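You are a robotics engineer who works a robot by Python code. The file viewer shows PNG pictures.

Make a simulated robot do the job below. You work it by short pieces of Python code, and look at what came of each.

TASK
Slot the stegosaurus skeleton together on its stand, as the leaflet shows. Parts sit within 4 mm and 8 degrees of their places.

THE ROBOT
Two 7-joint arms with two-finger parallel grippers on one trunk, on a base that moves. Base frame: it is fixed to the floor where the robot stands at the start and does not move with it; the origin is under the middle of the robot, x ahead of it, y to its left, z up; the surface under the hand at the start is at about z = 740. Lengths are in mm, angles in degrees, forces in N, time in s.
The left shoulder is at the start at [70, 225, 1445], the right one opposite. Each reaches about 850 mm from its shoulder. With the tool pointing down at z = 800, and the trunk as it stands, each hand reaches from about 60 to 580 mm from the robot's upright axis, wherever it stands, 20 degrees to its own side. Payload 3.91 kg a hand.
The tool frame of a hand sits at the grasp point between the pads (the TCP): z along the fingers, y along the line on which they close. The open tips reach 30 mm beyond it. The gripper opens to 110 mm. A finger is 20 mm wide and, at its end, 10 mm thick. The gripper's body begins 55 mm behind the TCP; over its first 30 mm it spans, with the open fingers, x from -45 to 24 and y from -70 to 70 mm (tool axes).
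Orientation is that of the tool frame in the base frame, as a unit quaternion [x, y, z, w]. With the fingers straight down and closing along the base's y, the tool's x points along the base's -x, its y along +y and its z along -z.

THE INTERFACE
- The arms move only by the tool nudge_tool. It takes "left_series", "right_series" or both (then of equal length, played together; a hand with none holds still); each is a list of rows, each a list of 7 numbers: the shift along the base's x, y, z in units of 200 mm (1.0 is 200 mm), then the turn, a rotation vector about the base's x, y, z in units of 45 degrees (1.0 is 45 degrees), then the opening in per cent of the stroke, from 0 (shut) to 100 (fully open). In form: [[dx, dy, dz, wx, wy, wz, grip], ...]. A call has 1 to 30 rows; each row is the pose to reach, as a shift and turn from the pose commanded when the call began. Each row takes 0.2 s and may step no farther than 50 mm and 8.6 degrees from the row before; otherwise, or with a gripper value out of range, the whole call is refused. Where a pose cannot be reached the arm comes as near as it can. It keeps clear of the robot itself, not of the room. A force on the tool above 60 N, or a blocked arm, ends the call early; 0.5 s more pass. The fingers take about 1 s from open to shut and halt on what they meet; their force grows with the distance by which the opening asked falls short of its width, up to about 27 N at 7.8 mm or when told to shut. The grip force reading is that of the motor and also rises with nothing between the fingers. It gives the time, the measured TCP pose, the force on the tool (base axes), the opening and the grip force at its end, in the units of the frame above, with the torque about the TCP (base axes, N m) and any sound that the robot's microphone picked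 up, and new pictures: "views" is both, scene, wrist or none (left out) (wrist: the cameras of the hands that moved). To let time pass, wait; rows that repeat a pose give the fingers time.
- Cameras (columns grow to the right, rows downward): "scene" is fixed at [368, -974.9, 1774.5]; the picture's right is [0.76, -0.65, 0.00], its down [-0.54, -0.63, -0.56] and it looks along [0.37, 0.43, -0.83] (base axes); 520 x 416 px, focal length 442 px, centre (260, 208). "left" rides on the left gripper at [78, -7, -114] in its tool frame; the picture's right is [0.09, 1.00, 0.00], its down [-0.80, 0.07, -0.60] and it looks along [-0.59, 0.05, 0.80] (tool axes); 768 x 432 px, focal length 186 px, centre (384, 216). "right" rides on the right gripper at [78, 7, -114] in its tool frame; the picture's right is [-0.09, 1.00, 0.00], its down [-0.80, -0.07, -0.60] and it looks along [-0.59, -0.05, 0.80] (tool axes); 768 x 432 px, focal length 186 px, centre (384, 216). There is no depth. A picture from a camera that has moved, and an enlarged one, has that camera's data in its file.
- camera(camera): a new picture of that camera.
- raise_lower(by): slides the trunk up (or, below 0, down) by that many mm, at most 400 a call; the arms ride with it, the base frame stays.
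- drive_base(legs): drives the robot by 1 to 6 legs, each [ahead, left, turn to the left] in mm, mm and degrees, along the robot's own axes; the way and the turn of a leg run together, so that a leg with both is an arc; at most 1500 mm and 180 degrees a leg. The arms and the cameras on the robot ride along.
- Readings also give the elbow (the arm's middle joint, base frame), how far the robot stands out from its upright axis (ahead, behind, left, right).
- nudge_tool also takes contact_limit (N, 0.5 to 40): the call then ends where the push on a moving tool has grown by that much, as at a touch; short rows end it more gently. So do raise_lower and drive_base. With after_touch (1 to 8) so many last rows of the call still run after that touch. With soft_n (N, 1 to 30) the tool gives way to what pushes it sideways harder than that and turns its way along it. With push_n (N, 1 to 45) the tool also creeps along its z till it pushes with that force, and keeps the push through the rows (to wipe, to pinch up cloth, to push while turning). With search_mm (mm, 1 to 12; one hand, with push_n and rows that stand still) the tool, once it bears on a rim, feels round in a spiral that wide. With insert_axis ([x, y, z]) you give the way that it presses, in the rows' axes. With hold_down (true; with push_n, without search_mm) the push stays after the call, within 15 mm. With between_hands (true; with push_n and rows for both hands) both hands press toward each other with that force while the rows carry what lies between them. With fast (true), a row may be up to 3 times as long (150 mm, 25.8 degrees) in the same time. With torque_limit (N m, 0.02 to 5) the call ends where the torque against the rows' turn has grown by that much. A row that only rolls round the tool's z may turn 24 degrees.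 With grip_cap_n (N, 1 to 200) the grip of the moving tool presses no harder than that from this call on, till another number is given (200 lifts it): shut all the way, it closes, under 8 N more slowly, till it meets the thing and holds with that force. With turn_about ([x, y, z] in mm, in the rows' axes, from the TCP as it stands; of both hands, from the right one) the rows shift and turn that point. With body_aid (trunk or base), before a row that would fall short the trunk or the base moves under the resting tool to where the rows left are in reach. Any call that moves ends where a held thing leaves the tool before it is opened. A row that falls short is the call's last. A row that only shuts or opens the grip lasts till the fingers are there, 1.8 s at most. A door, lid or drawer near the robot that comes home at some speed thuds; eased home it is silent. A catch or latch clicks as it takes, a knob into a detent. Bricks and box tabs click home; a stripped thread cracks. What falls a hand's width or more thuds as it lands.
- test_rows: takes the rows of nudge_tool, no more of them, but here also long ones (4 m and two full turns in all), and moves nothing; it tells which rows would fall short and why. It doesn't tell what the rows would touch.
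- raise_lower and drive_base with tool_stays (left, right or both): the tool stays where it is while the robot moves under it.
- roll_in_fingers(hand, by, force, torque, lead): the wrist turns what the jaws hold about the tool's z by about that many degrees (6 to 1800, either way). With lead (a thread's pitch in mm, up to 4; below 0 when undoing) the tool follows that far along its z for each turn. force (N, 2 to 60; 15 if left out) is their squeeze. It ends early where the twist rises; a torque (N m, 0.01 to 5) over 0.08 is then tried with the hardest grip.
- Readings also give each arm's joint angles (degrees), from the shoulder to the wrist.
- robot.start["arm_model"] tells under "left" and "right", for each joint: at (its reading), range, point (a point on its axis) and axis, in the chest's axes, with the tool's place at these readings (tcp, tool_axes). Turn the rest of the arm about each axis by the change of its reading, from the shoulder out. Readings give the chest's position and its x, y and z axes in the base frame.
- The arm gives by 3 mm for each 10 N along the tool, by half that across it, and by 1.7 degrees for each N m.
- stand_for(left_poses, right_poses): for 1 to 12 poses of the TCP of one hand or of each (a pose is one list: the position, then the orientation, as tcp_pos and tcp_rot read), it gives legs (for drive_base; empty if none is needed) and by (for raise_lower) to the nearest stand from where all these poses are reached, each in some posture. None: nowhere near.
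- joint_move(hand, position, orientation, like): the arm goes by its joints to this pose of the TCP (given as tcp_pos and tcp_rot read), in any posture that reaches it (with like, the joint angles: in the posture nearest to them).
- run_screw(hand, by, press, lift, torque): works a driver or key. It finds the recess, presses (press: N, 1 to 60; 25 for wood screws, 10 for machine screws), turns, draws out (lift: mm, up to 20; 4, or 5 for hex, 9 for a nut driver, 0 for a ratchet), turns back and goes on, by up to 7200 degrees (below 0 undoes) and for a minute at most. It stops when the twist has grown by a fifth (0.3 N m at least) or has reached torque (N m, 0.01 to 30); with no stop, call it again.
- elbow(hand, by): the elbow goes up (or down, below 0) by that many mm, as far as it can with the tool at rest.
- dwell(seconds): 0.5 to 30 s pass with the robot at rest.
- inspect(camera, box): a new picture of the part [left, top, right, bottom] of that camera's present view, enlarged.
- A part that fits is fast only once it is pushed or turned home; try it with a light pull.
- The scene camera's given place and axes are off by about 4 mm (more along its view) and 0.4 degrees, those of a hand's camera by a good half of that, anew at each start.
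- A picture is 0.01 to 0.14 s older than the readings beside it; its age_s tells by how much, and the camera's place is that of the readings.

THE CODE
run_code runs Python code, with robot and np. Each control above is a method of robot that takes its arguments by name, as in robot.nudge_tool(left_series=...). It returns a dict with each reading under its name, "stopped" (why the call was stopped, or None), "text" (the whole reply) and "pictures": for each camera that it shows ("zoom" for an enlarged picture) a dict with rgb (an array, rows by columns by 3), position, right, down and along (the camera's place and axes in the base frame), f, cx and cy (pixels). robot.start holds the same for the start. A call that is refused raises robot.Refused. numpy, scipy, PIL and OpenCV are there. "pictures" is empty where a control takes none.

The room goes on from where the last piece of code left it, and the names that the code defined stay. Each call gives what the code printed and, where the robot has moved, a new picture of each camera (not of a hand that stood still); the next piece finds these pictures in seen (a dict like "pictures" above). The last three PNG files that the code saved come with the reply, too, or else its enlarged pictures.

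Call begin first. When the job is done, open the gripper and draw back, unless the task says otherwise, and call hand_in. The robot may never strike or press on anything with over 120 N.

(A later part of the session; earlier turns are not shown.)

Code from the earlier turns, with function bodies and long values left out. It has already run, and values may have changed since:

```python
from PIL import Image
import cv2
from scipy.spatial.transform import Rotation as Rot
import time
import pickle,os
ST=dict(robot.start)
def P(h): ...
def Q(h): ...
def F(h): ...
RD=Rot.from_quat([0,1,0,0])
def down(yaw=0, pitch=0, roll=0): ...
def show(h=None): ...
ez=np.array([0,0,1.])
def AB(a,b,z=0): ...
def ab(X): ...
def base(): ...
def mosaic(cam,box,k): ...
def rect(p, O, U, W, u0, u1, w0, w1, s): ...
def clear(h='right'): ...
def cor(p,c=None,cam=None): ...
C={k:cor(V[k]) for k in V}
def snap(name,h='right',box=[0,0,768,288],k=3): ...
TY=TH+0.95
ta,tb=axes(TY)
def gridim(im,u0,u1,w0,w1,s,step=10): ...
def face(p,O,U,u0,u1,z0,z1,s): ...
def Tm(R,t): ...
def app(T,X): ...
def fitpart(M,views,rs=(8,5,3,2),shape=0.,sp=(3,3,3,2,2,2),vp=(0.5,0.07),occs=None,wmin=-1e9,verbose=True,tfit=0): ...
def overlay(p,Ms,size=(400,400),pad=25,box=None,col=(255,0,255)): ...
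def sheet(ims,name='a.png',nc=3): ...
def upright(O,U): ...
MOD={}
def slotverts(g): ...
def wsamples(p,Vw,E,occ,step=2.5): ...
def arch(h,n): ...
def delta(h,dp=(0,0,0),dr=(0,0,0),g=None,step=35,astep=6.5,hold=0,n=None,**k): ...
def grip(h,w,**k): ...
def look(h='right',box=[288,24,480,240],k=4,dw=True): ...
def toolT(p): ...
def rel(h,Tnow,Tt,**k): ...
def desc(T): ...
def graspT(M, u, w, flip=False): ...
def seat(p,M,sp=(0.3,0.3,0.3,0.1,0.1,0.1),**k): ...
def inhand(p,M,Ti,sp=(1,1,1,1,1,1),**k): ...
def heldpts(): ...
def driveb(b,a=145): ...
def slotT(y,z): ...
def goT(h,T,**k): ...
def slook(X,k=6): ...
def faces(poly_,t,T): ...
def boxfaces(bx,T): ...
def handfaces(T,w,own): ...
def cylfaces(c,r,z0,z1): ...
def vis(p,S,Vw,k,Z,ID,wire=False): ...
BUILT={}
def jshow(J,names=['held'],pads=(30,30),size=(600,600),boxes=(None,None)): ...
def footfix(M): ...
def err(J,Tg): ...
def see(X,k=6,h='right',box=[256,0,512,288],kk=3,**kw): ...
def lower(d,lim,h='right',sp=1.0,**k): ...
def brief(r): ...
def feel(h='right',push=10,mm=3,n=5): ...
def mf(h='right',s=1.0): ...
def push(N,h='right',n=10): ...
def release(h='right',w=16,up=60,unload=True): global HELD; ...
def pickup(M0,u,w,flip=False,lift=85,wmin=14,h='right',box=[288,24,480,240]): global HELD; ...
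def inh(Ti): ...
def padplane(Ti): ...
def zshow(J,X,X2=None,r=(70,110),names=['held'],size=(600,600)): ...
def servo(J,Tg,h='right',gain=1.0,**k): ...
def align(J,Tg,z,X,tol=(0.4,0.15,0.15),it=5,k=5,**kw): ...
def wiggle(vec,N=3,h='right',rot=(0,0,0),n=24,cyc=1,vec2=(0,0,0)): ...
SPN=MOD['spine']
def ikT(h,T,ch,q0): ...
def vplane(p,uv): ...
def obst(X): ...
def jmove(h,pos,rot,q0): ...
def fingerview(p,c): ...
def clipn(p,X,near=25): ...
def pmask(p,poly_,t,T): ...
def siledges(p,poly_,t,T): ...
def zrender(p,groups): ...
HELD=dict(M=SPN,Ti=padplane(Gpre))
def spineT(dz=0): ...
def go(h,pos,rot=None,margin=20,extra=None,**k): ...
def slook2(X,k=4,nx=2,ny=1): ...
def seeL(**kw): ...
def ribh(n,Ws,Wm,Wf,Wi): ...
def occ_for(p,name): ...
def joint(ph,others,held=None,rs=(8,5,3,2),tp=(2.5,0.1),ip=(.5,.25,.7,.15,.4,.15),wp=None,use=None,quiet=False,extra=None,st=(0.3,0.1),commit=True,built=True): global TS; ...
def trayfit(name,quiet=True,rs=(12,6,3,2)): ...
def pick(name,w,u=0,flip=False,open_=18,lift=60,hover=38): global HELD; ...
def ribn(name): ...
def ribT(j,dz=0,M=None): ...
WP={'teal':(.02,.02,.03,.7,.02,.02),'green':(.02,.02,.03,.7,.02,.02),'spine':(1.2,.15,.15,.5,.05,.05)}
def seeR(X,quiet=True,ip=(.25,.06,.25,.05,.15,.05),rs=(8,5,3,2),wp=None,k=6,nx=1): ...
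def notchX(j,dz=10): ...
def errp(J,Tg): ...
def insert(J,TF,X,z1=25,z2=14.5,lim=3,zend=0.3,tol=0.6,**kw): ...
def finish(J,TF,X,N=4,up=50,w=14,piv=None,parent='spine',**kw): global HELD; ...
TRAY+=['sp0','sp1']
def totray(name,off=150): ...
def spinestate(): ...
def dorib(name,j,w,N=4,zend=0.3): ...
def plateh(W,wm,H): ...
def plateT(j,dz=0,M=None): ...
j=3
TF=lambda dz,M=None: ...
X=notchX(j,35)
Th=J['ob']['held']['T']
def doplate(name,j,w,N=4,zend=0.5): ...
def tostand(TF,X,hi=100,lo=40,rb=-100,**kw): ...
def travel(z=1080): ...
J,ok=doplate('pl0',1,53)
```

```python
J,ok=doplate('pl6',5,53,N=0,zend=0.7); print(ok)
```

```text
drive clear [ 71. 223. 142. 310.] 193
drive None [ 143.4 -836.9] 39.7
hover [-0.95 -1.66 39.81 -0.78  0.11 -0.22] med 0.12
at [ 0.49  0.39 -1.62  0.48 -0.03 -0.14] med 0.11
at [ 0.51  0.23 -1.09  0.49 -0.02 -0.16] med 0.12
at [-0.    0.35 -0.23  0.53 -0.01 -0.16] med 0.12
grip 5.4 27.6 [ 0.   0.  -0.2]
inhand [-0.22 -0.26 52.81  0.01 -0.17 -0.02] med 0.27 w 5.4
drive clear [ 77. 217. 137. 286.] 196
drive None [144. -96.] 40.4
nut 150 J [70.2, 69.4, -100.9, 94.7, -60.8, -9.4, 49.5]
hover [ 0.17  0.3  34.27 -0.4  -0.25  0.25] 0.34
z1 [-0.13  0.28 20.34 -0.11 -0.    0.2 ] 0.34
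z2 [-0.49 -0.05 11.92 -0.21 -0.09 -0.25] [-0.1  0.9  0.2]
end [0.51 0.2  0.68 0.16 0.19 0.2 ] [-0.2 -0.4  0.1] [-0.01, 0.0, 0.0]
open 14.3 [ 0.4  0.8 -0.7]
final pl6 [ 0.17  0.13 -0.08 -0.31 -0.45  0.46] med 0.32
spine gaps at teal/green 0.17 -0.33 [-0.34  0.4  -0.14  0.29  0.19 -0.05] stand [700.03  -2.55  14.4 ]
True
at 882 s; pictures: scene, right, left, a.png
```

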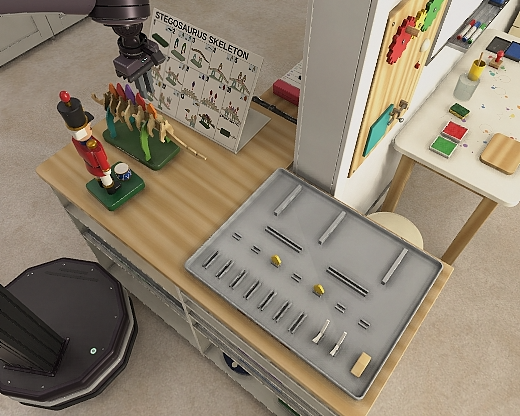

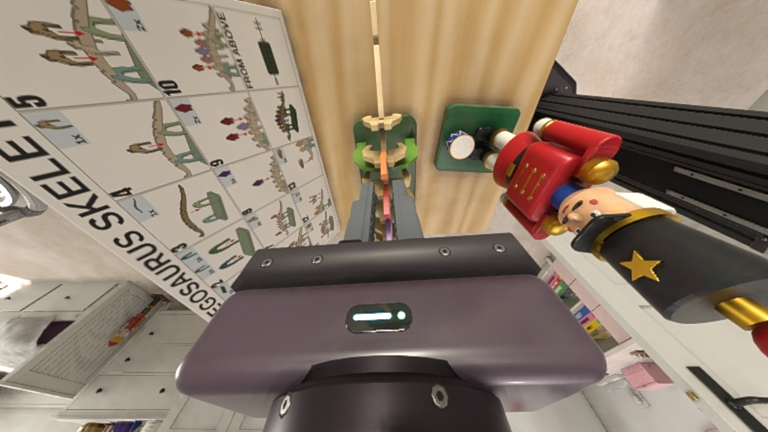

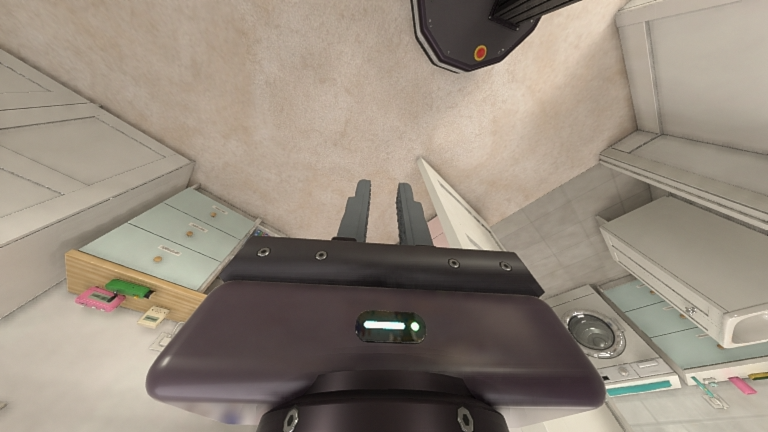

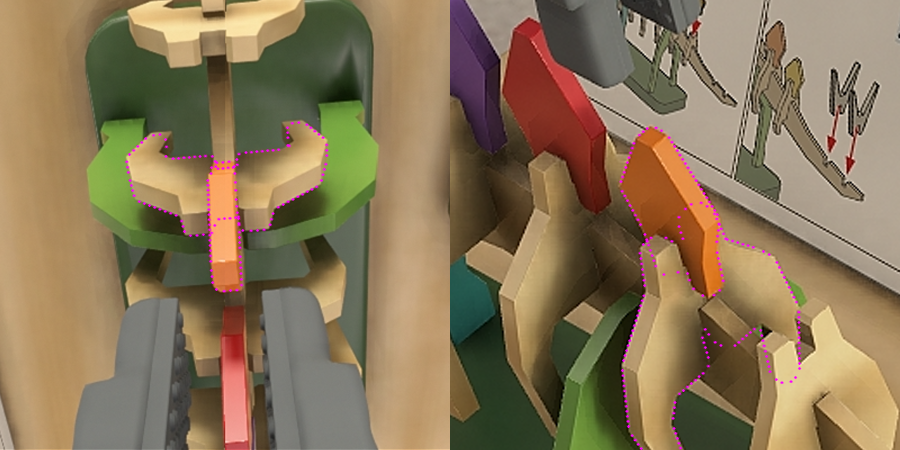

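```python
J,ok=doplate('pl2',0,52,N=0,zend=0.7); print(ok)
```

```text
drive clear [ 72. 221. 138. 309.] 192
drive None [ 147.8 -573.3] 40.7
hover [-1.25  0.45 39.48 -0.27 -0.06 -0.07] med 0.11
at [-0.41  0.03  0.01  0.46  0.38 -0.04] med 0.19
grip 4.7 26.7 [0.2 0.5 0.8]
inhand [ 0.58 -0.44 52.13  0.06  0.57 -0.02] med 0.16 w 4.7
drive clear [ 69. 224. 141. 287.] 192
drive None [ 144. -103.] 40.5
nut 198 J [75.3, 37.7, -107.4, 80.1, -61.2, -7.3, 68.4]
hover [ 1.1   0.43 36.05  0.14  0.18  0.2 ] 0.36
z1 [ 0.   -0.73 20.8   0.09  0.   -0.13] 0.35
z2 [-0.38  0.43 12.57  0.09  0.01 -0.11] [-0.4 -0.6  0.5]
end [-0.29 -0.69  0.43 -0.06  0.07 -0.17] [ 0.6 -0.5  0.9] [0.01, 0.0, -0.02]
open 14.0 [-0.7 -0.8  0.8]
final pl2 [-0.13 -0.23  0.11 -0.3  -0.5   0.19] med 0.35
spine gaps at teal/green 0.13 0.07 [0.18 0.06 0.09 0.15 0.02 0.03] stand [699.99  -2.09  14.39]
True
at 920 s; pictures: scene, right, a.png
```

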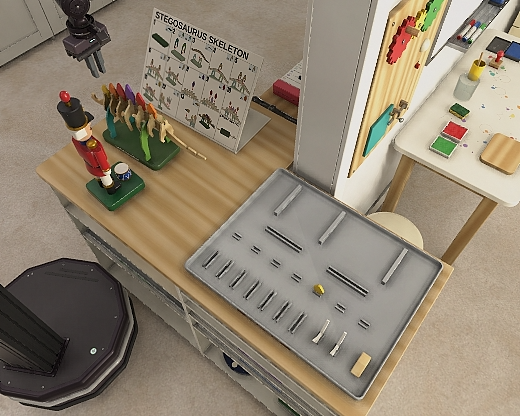

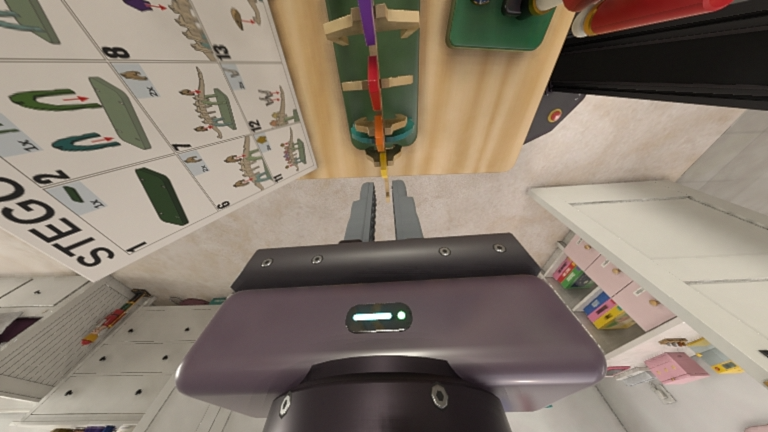

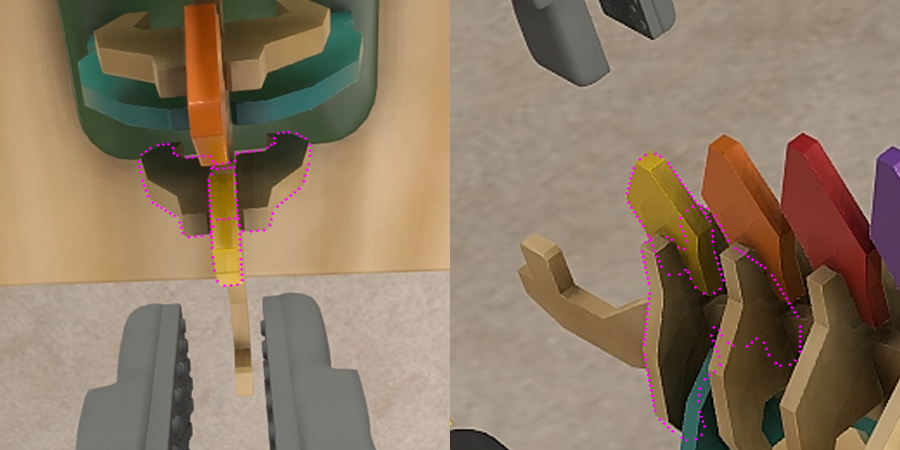

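```python
J,ok=doplate('pl4',6,52,N=0,zend=0.9); print(ok)
```

```text
drive clear [ 72. 223. 139. 309.] 193
drive None [ 147.6 -698. ] 40.5
hover [-0.9  -0.95 38.01  0.36  0.26  0.1 ] med 0.11
at [-0.18 -0.09 -0.54  0.31 -0.24  0.15] med 0.12
grip 5.0 27.0 [-0.5 -0.3  0.6]
inhand [-0.29 -0.4  51.3   0.05 -0.13 -0.02] med 0.17 w 5.0
drive clear [ 71. 223. 140. 287.] 191
drive None [ 145.7 -104.8] 40.3
nut 155 J [72.6, 71.8, -107.4, 93.7, -56.1, -7.6, 46.2]
hover [-0.21  0.14 36.37 -0.46 -0.46  0.23] 0.36
z1 [-0.27  0.74 21.02 -0.29 -0.02  0.33] 0.4
z2 [ 0.59 -0.39 11.73 -0.8  -0.25 -0.05] [ 0.4 -0.2  0. ]
end [ 0.46  0.69  1.71 -0.62  0.04  0.07] [-0.4  0.7  0.1] [0.0, -0.03, 0.01]
open 14.0 [0.  0.6 1.1]
final pl4 [-0.11 -0.03 -0.16 -0.94 -0.82  1.  ] med 0.34
spine gaps at teal/green 0.27 -0.37 [-0.13  0.86 -0.13  0.55  0.24  0.03] stand [699.93  -2.72  14.26]
True
at 961 s; pictures: scene, right, left, a.png
```

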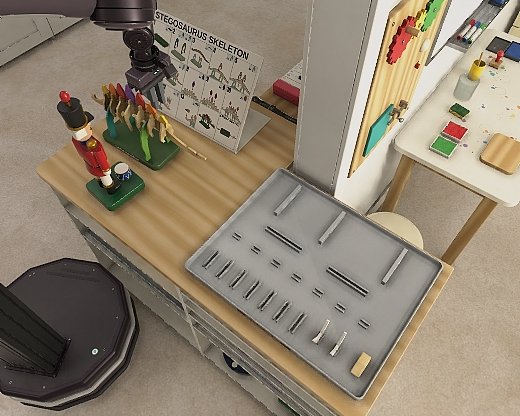

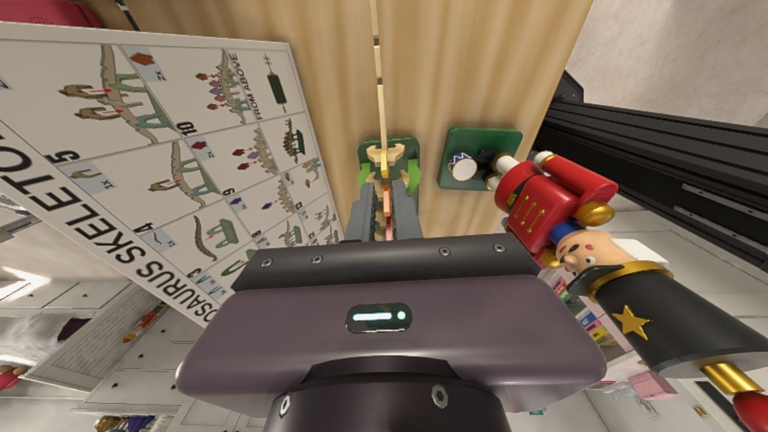

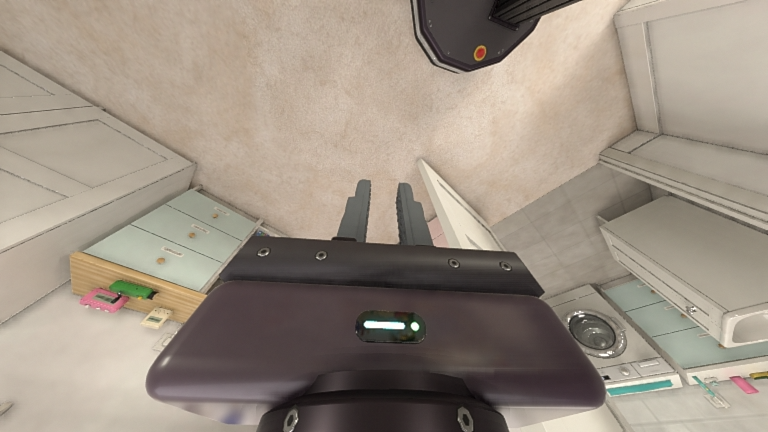

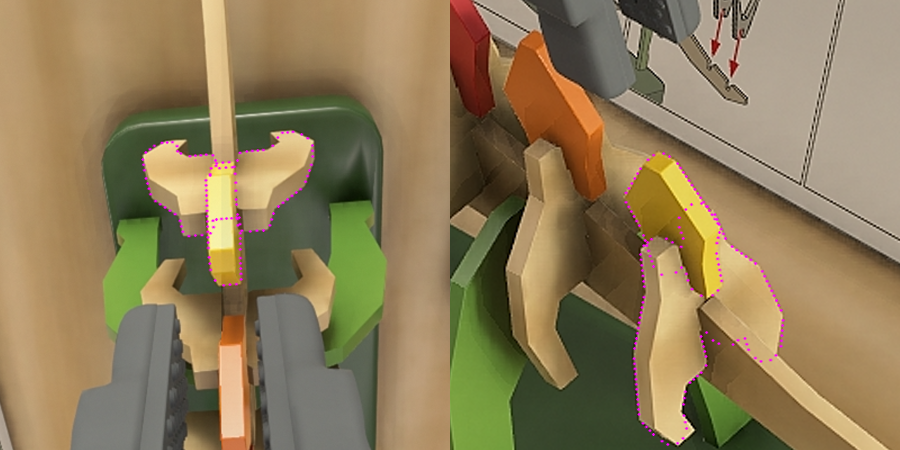

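```python
go('right',np.r_[P('right')[:2],1060]); go('right',AB(690,-190,1060),down(14.35))
def survey(views=1,quiet=True,loose=1.0):
    p=look(box=[192,0,576,216],k=4); s=slook2(app(spineT(),[10,0,10]),6,2,2)
    wp=dict(WP,spine=(1.2,.4,.5,.5,.3,.15),**{n:tuple(np.array((.3,.3,.4,1,1,.7))*loose) for n in BUILT if n[:2] in('ri','pl') or n in('sp0','sp1')})
    J=joint(p,[s],None,wp=wp,quiet=quiet,rs=(5,3,2),st=(.5,.1)); print('med',J['med']); return J
t0=time.time(); J=survey(); print(time.time()-t0); spinestate()
jshow(J,[n for n in BUILT],size=(640,480),pads=(10,10)); os.rename('a.png','b.png')
totray('sp0'); J=pick('sp0',44,u=17)
j=7; TF=lambda dz,M=None:ribT(j,dz,M); X=notchX(j,15)
J=tostand(TF,X,lo=35,rb=-150)
zshow(J,X,r=(200,130),names=['held','spine'],size=(500,500))
Th=J['ob']['held']['T']
Image.fromarray(face(J['vs'][1],app(Th,[0,3,0]),Th[:3,0],-25,25,-8,32,10)).save('c.png')
```

```text
Traceback (most recent call last):
  File "code97", line 7, in <module>
    t0=time.time(); J=survey(); print(time.time()-t0); spinestate()
                      ~~~~~~^^
  File "code97", line 4, in survey
    p=look(box=[192,0,576,216],k=4); s=slook2(app(spineT(),[10,0,10]),6,2,2)
                                       ~~~~~~^^^^^^^^^^^^^^^^^^^^^^^^^^^^^^^
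  File "code69", line 16, in slook2
    return cor(mosaic('scene',[u-w,v-h,u+w,v+h],k))
               ~~~~~~^^^^^^^^^^^^^^^^^^^^^^^^^^^^^
  File "code15", line 13, in mosaic
    else: assert abs(p['cx']+i*W-p0['cx'])<0.3 and abs(p['cy']+j*H-p0['cy'])<0.3,(p['cx'],p['cy'],p0['cx'],p0['cy'])
                 ^^^^^^^^^^^^^^^^^^^^^^^^^^^^^^^^^^^^^^^^^^^^^^^^^^^^^^^^^^^^^^^
AssertionError: (729.3, 974.8, 1249.9, 975.5)
at 966 s; pictures: scene, right, 1667_zoom.png, 1668_zoom.png, 1669_zoom.png
```

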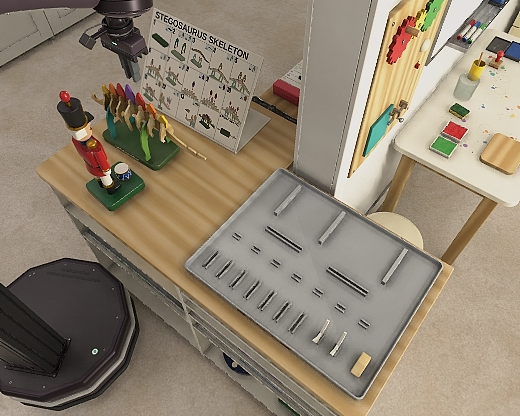

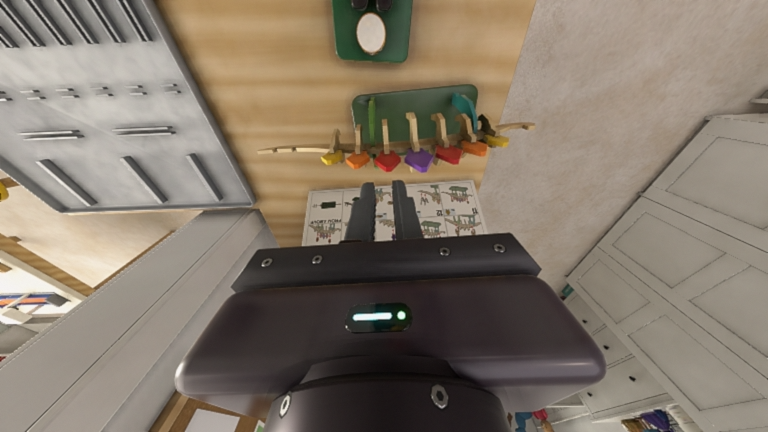

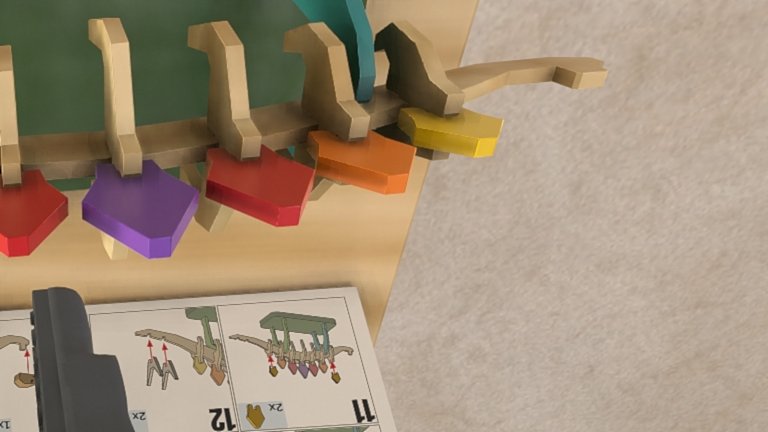

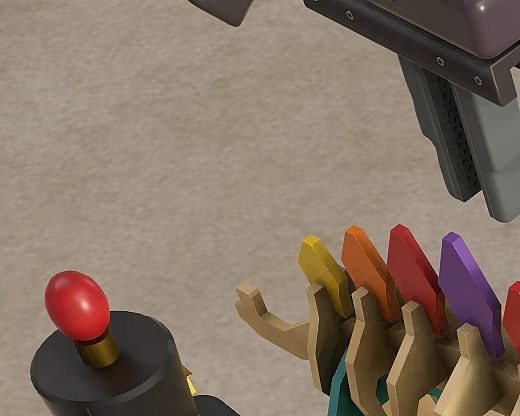

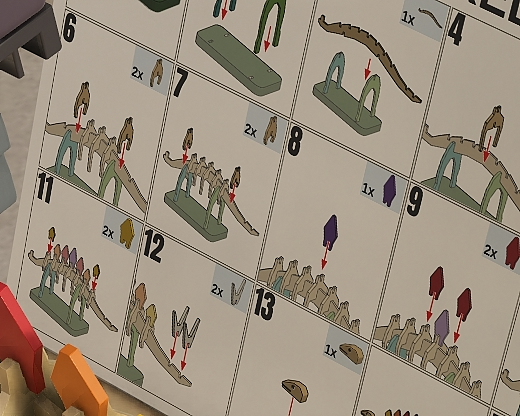

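```python
def survey(quiet=True,loose=1.0):
    p=look(box=[192,0,576,216],k=4); s=cor(mosaic('scene',[40,40,248,206.4],5))
    wp=dict(WP,spine=(1.2,.4,.5,.5,.3,.15),**{n:tuple(np.array((.3,.3,.4,1,1,.7))*loose) for n in BUILT if n[:2] in('ri','pl') or n in('sp0','sp1')})
    J=joint(p,[s],None,wp=wp,quiet=quiet,rs=(5,3,2),st=(.5,.1)); print('med',J['med']); return J
t0=time.time(); J=survey(); print(time.time()-t0); spinestate()
jshow(J,[n for n in BUILT],size=(640,480),pads=(10,10)); os.rename('a.png','b.png')
totray('sp0'); J=pick('sp0',44,u=17)
j=7; TF=lambda dz,M=None:ribT(j,dz,M); X=notchX(j,15)
J=tostand(TF,X,lo=35,rb=-150)
zshow(J,X,r=(200,130),names=['held','spine'],size=(500,500))
Th=J['ob']['held']['T']
Image.fromarray(face(J['vs'][1],app(Th,[0,3,0]),Th[:3,0],-25,25,-8,32,10)).save('c.png')
```

```text
med 0.20008442792219958
35.3145010471344
spine gaps at teal/green 0.35 -0.09 [-0.18  0.25  0.07  0.03  0.17  0.1 ] stand [699.88  -2.52  14.35]
drive clear [ 83. 262. 151. 309.] 194
drive None [ 141.1 -770.1] 40.3
hover [ 0.42  1.47 39.17  0.36 -0.14  0.19] med 0.32
at [-0.25 -0.46  0.01 -0.48  0.02 -0.2 ] med 0.3
grip 4.8 27.5 [-0.3  0.   1. ]
inhand [-17.36  -0.26  43.92  -0.01  -0.07  -0.02] med 0.24 w 4.8
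drive clear [101. 247. 147. 294.] 205
drive None [ 148.9 -145.8] 39.8
nut 174 J [60.5, 71.0, -105.5, 87.7, -45.9, -7.7, 130.6]
hover [ 2.11  2.76 34.61  0.15 -0.15  0.03] 0.24
at 995 s; pictures: scene, right, left, b.png, a.png, c.png
```

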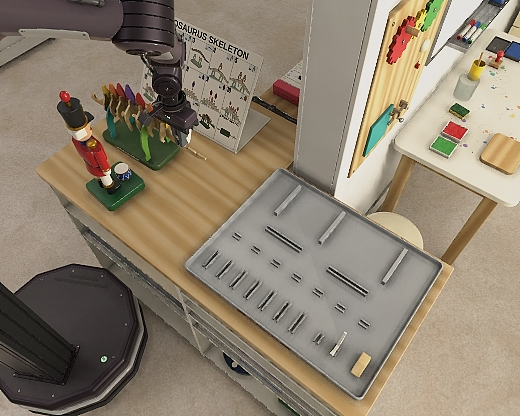

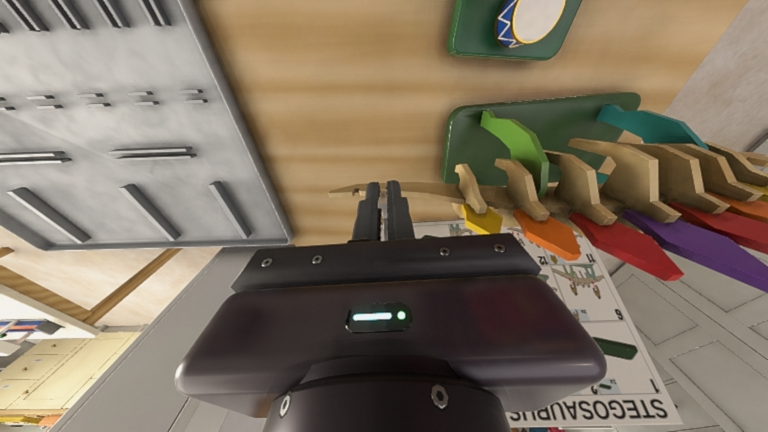

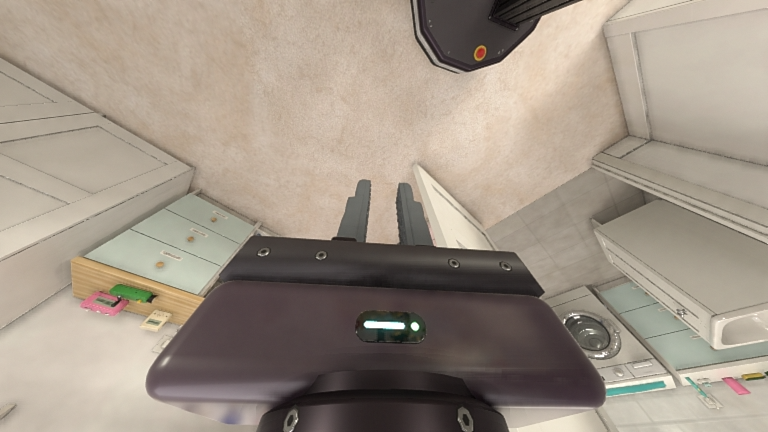

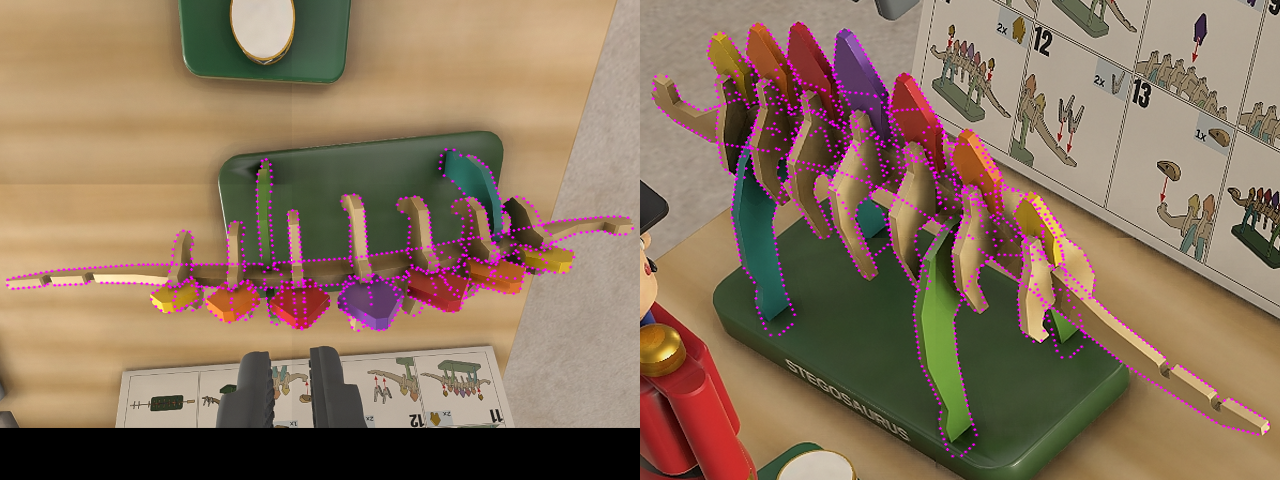

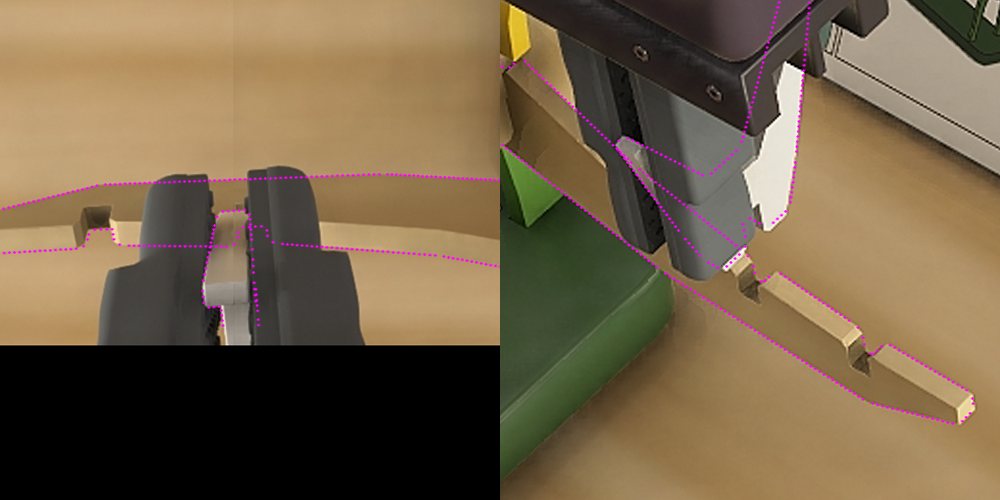

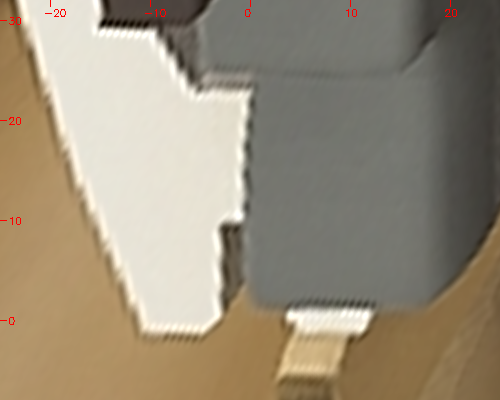

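```python
for n in('sp0','sp1'):
    h=MOD[n]['h'].copy(); h[4]=(11.4,-1.3); h[5]=(4.7,-1.3); h[6]=(3.2,0.2); MOD[n]['h']=h
HELD['M']=MOD['sp0']
WP['spine']=(1.2,.2,.3,.3,.4,.15)
J,ok=insert(J,TF,X,z1=21.5,z2=13,zend=1.5,lim=2.5,tol=0.5); print(ok); spinestate()
zshow(J,X,r=(200,130),names=['held','spine'],size=(500,500))
```

```text
z1 [ 0.71  0.38 21.97  0.11 -0.3   0.05] 0.2
z2 [-0.07 -0.15 13.15 -0.1   0.01  0.04] [-0.7  0.5 -0.1]
end [-0.19 -0.05  1.11 -0.21 -0.06  0.01] [-0.6 -0.7  0. ] [-0.03, 0.01, 0.03]
True
spine gaps at teal/green 0.64 0.12 [-0.39  0.69  0.31  0.13  0.2  -0.03] stand [699.88  -2.57  14.4 ]
at 1002 s; pictures: scene, right, a.png
```

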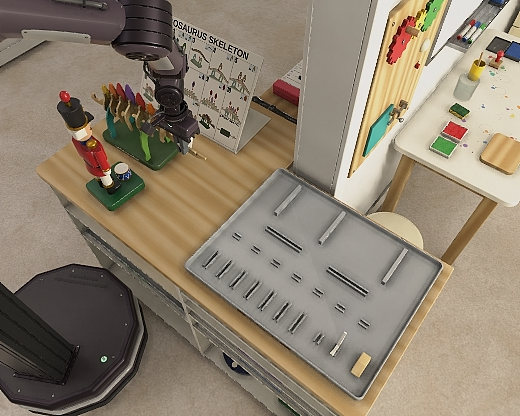

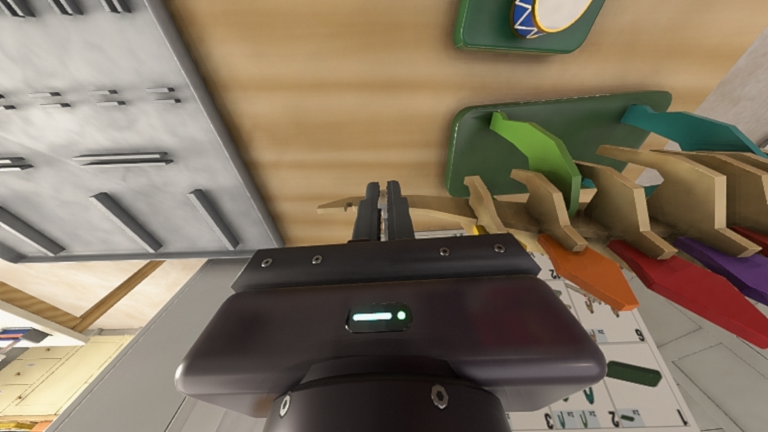

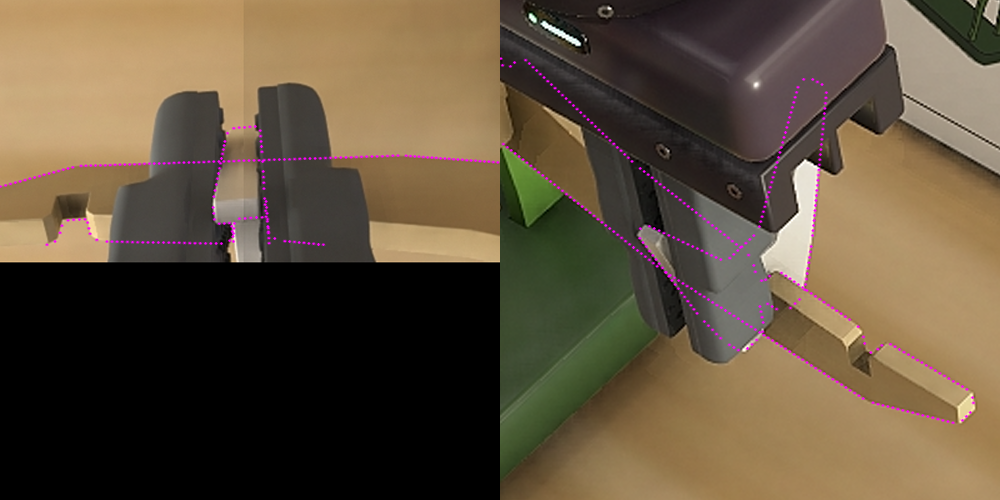

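```python
J=finish(J,TF,X,N=0,up=65); spinestate()
zshow(J,X,r=(200,130),names=['sp0','spine'],size=(450,450)); os.rename('a.png','b.png')
totray('sp1'); J=pick('sp1',44,u=17)
j=8; TF=lambda dz,M=None:ribT(j,dz,M); X=notchX(j,15)
J=tostand(TF,X,lo=35,rb=-170)
J,ok=insert(J,TF,X,z1=21.5,z2=13,zend=1.5,lim=2.5,tol=0.5); print(ok); spinestate()
if ok: J=finish(J,TF,X,N=0,up=65); spinestate()
zshow(J,X,r=(200,130),names=['sp1' if ok else 'held','spine'],size=(450,450))
```

```text
open 14.1 [-0.1  0.2  0.4]
final sp0 [ 0.19  0.3   0.78  0.08 -0.    0.28] med 0.24
spine gaps at teal/green 0.31 -0.35 [-0.66  0.66 -0.11  0.06  0.25  0.03] stand [699.88  -2.55  14.42]
drive clear [ 96. 264. 152. 309.] 202
drive None [ 151.9 -818. ] 41.1
hover [-0.92 -0.52 37.42  0.27  0.09 -0.22] med 0.56
at [-0.82 -0.2  -0.42 -0.15  0.    0.53] med 0.21
grip 5.5 27.0 [-0.6 -0.6  0.4]
inhand [-17.94  -0.16  43.49  -0.01  -0.08  -0.01] med 0.79 w 5.5
drive clear [107. 259. 155. 294.] 204
drive None [ 143.5 -174.9] 41.2
nut 199 J [62.0, 71.6, -107.4, 86.0, -45.0, -5.6, 130.2]
hover [ 1.11 -0.8  35.46 -0.05  0.42 -0.15] 0.27
z1 [ 0.16  0.63 21.17  0.08 -0.03  0.23] 0.26
z2 [-0.8   0.4  12.92  0.02  0.05  0.29] [1.6 0.2 0.1]
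z2 [-0.81  0.49 13.65 -0.35  0.   -0.11]
z2 [-0.39  0.5  13.02 -0.36  0.21 -0.06]
z2 [ 0.2  -0.75 13.32  0.13 -0.13 -0.09]
end [ 0.02  0.48  1.18  0.09  0.01 -0.06] [-0.5 -0.1 -0.1] [-0.01, 0.01, 0.0]
True
spine gaps at teal/green 0.67 -0.03 [-0.97  0.95  0.23 -0.09  0.26 -0.04] stand [699.77  -2.73  14.47]
open 14.0 [0.2 0.1 0.4]
final sp1 [ 0.26  0.39  1.03  0.05 -0.01  0.28] med 0.23
spine gaps at teal/green 0.26 -0.3 [-0.6   0.71 -0.09 -0.08  0.21 -0.  ] stand [699.8   -2.65  14.51]
at 1053 s; pictures: scene, right, left, b.png, a.png
```

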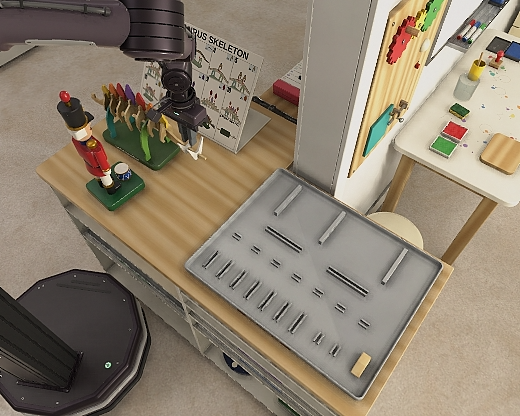

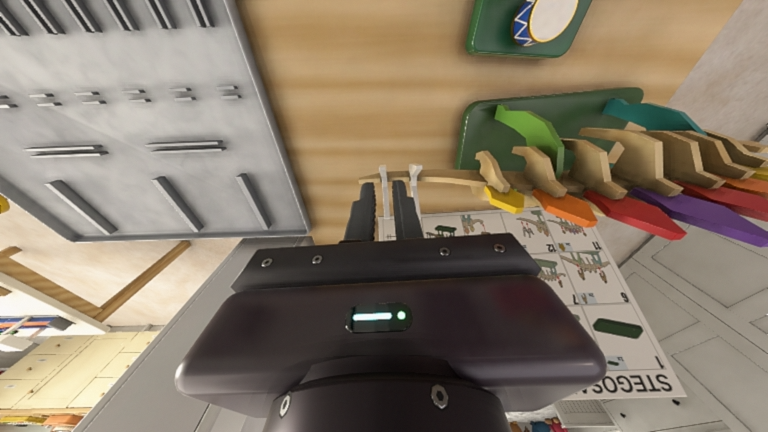

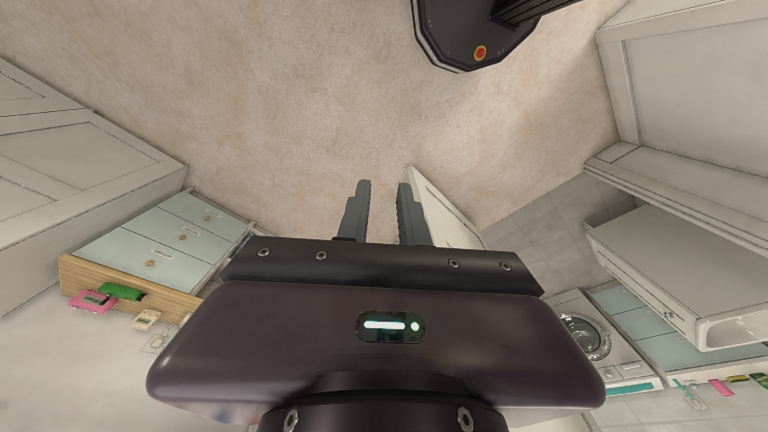

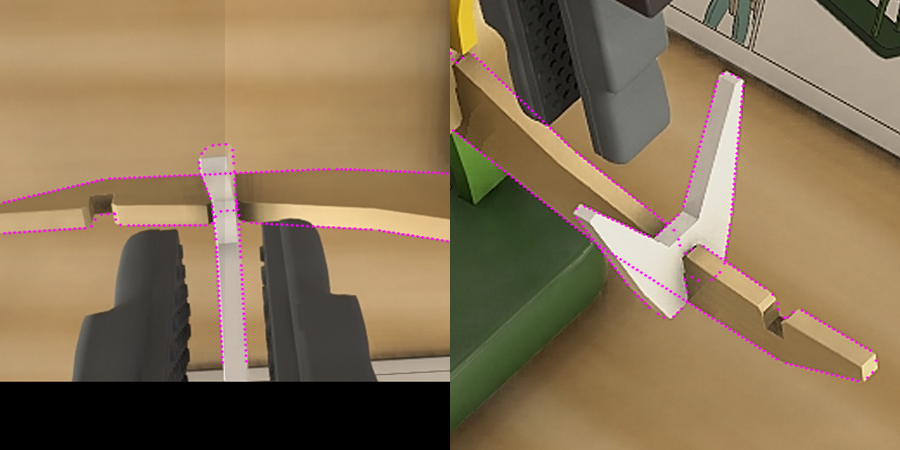

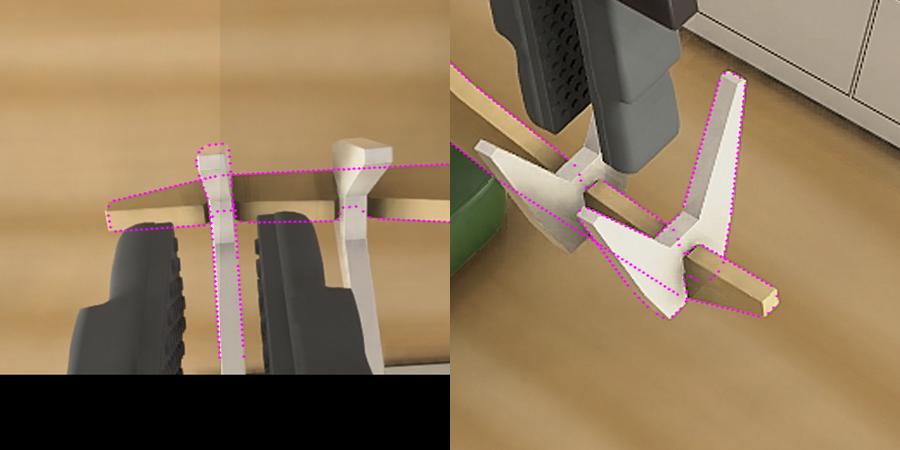

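```python
travel(); driveb(-850)
go('right',AB(560,-1022,930),down(TY)); snap('k0',box=[256,0,512,288],k=3)
go('right',AB(535,-1075,850),down(TY+90,-15)); snap('k1',box=[256,0,512,288],k=3); show('right')
go('right',AB(560,-940,850),down(TY)); snap('k2',box=[0,0,512,288],k=3); show('right')
Ok=AB(533,-1022,744.5)
ims=[gridim(rect(C['k0'],Ok+12*ez,-ta,tb*-1,-45,45,-35,35,5),-45,45,-35,35,5),face(C['k1'],Ok-13*tb,-ta,-45,45,-10,60,5),face(C['k2'],Ok+13*tb,-ta,-45,45,-10,60,5)]
sheet(ims)
```

```text
drive clear [115. 268. 150. 313.] 212
drive None [ 148.1 -846.8] 41.2
right [ 722.8 -956.8  849.1] ypr [101.05 -14.99   0.59] F [-0.2, 0.1, -0.2] T [0.02, 0.01, 0.01] w 14.0 gf 0.0 elb [731.1, -1113.9, 1375.6] J [42.6, 76.6, -118.4, 94.6, -6.0, -2.3, 38.8]
right [ 723.9 -821.9  850.4] ypr [12.06 -0.09 -0.24] F [0.2, 0.1, -0.3] T [0.0, 0.04, -0.01] w 14.0 gf 0.0 elb [750.5, -1036.5, 1314.0] J [42.4, 57.2, -98.0, 93.2, -40.2, -26.3, 144.6]
at 1071 s; pictures: scene, right, left, a.png
```

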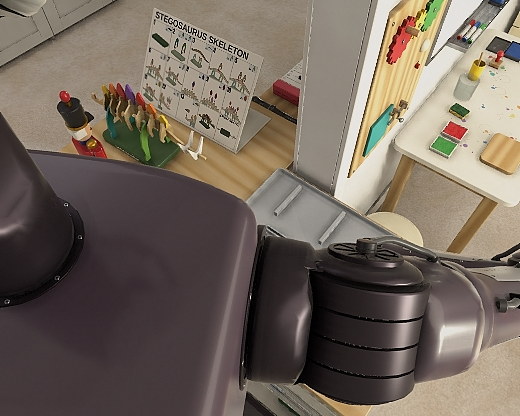

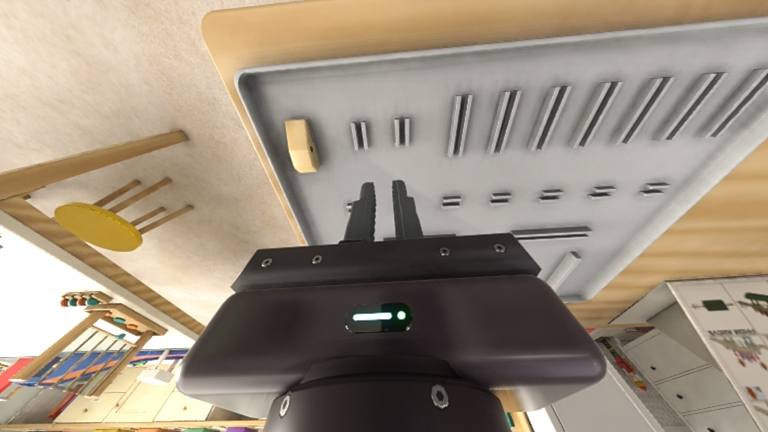

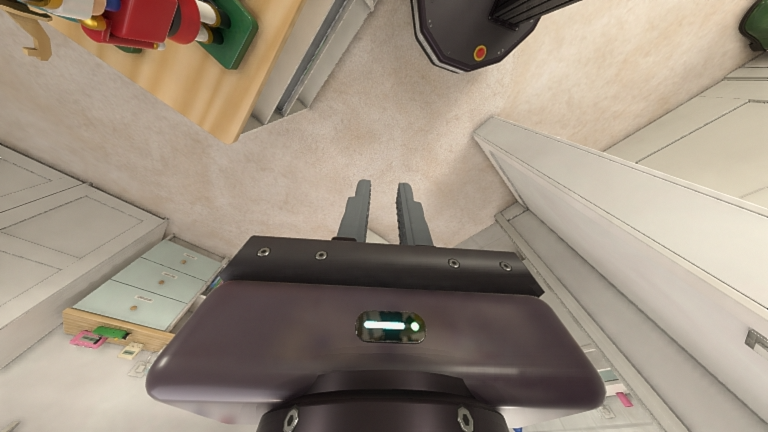

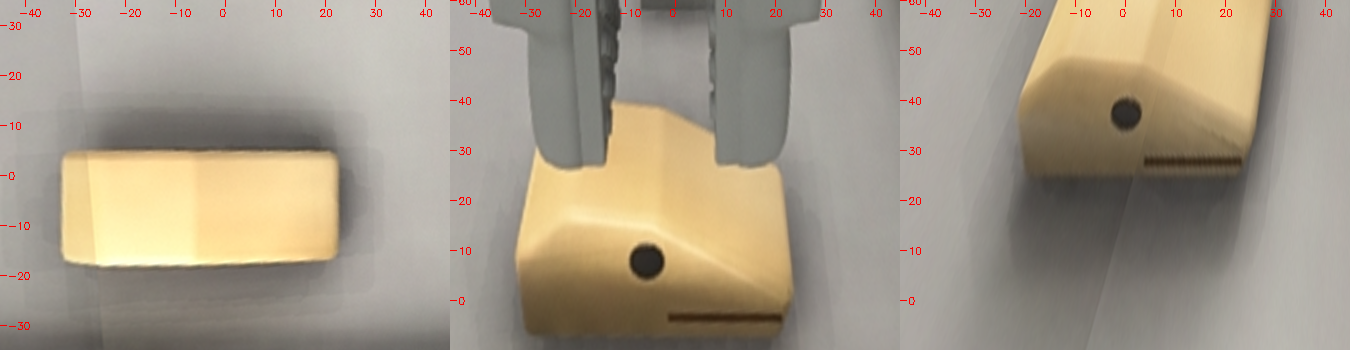

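```python
Ok=AB(533,-1028,744.5)
sk=np.array([(-29.5,0),(21,0),(23,8),(-4,22.5),(-21.5,23),(-31,15)],float)
M=dict(h=sk,sym=False,t=22.,T=upright(Ok,-ta))
vs_=[C[k] for k in['k0','k1','k2','r2','r1']]
M,vs=fitpart(M,vs_,rs=(12,8,4),sp=(2,2,.2,.1,.1,1),vp=(.6,.07),tfit=1.)
M,vs=fitpart(M,vs_,rs=(6,4,2),shape=1.,sp=(.1,1,.1,.1,.1,1),vp=(.6,.07),tfit=1.); MOD['skull']=M
print(M['t'],M['h'].round(1).tolist(),ab(M['T'][:3,3]),desc(M['T']))
Tk=M['T']
sheet([overlay(v,[M],(400,350)) for v in vs[:3]]+[cv2.resize(face(vs[1],app(Tk,[0,M['t']/2,0]),Tk[:3,0],-40,40,-10,60,5),(400,350)),cv2.resize(face(vs[2],app(Tk,[0,-M['t']/2,0]),Tk[:3,0],-40,40,-10,60,5),(400,350))])
print(SPN['h'][:8].round(1).tolist())
```

```text
n [77, 59, 103, 84, 95] med px [0.79, 0.18, 0.19, 0.17, 0.25] d [-0.29  1.31 -0.07 -0.16  0.08 -0.06 -0.97]
n [78, 58, 104, 86, 94] med px [0.35, 0.1, 0.17, 0.08, 0.14] d [ 0.   -0.05 -0.   -0.03  0.01  0.12  0.56]
21.598795428988932 [[-28.5, 0.5], [19.7, 0.4], [22.9, 7.5], [-3.8, 21.4], [-21.2, 23.2], [-31.0, 15.2]] [  533.31159924 -1029.26111784   744.43150506] [ 712.75 -914.22  744.43    0.1     0.3  -168.44]
[[-202.8, -26.1], [-195.9, -26.0], [-195.8, -12.8], [-193.9, -11.5], [-185.0, -11.6], [-184.2, -13.0], [-183.9, -26.2], [-166.5, -25.8]]
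at 1071 s; pictures: a.png
```

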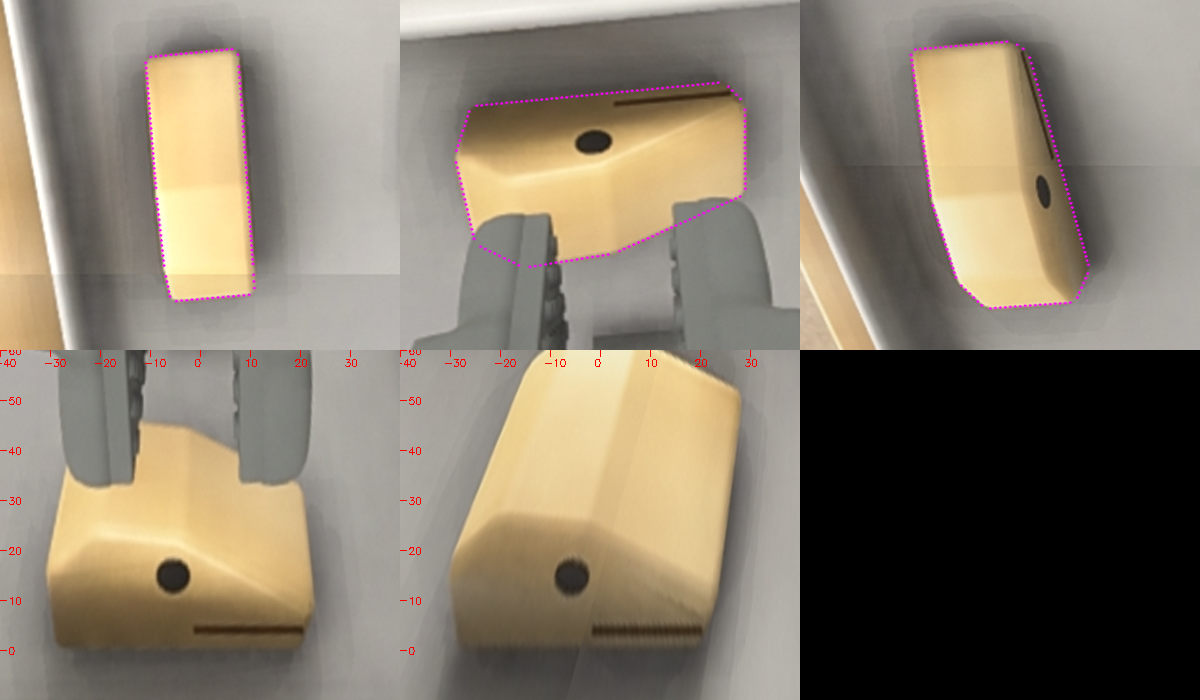

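```python
MOD['skull']['wmin']=2; TRAY.append('skull')
go('right',AB(545,-1000,930),down(TY+90))
def pick2(name,w,u,flip,open_,tw):
    global HELD
    M0=MOD[name]; G=graspT(M0,u,w,flip); grip('right',open_)
    go('right',np.r_[G[:2,3],900],Rot.from_matrix(G[:3,:3])); goT('right',Tm(np.eye(3),[0,0,38])@G); show('right')
    J=trayfit(name,rs=(16,10,6,3)); G=graspT(J['ob'][name],u,w,flip); e=desc(np.linalg.inv(J['Tt'])@G); print('hover',e,'med',round(J['med'],2))
    if abs(e[:2]).max()>4: raise Exception('unexpected pose')
    r=rel('right',J['Tt'],G,contact_limit=4)
    if r['stopped']: raise Exception('touched on the way down')
    J=trayfit(name); G=graspT(J['ob'][name],u,w,flip); e=desc(np.linalg.inv(J['Tt'])@G); print('at',e,'med',round(J['med'],2))
    Gpre=np.linalg.inv(J['Tt'])@J['ob'][name]['T']
    grip('right',tw+3,hold=1); grip('right',0,hold=1); print('grip',ST['right_grip_width'],ST['right_grip_force'],F('right'))
    r=delta('right',(0,0,15),contact_limit=6); TRAY.remove(name); delta('right',(0,0,60))
    HELD=dict(M=M0,Ti=padplane(Gpre),name=name)
    p=look(box=[256,0,512,288],k=3); J=joint(p,[],HELD,built=False,tp=(.01,.001),ip=(.5,.2,.5,.1,.2,.1),commit=False,quiet=True); HELD['Ti']=J['Ti']
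    print('inhand',inh(HELD['Ti']),'med',round(J['med'],2),'w',ST['right_grip_width']); return J
J=pick2('skull',34,-12,True,38,22)
sheet([overlay(J['vs'][0],[J['ob']['held']],(500,500),pad=60)],nc=1)
```

```text
right [ 722.4 -911.3  815.5] ypr [-168.64    0.15   -0.33] F [-0.5, 0.1, -0.2] T [-0.02, -0.01, 0.02] w 38.3 gf 0.1 elb [757.5, -1049.2, 1333.2] J [51.1, 61.2, -123.4, 91.2, -21.1, -18.6, -36.9]
Traceback (most recent call last):
  File "code103", line 8, in pick2
    J=trayfit(name,rs=(16,10,6,3)); G=graspT(J['ob'][name],u,w,flip); e=desc(np.linalg.inv(J['Tt'])@G); print('hover',e,'med',round(J['med'],2))
  File "code78", line 51, in trayfit
    return joint(p,[],None,extra={n:dict(MOD[n],wmin=MOD[n].get('wmin',9)) for n in TRAY},built=False,tp=(1.0,.08),wp={name:(.2,.2,.2,.5,.1,.15)},quiet=quiet,rs=rs)
  File "code78", line 40, in joint
    s=least_squares(lambda y:np.r_[rob(np.concatenate(parts(y)),max(0.5,r/4))/0.7,y],x/pr,max_nfev=10); x=s.x*pr
  File "code78", line 40, in <lambda>
    s=least_squares(lambda y:np.r_[rob(np.concatenate(parts(y)),max(0.5,r/4))/0.7,y],x/pr,max_nfev=10); x=s.x*pr
                                       ~~~~~~~~~~~~~~^^^^^^^^^^
ValueError: need at least one array to concatenate
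at 1081 s; pictures: scene, right, 1846_zoom.png, 1847_zoom.png
```

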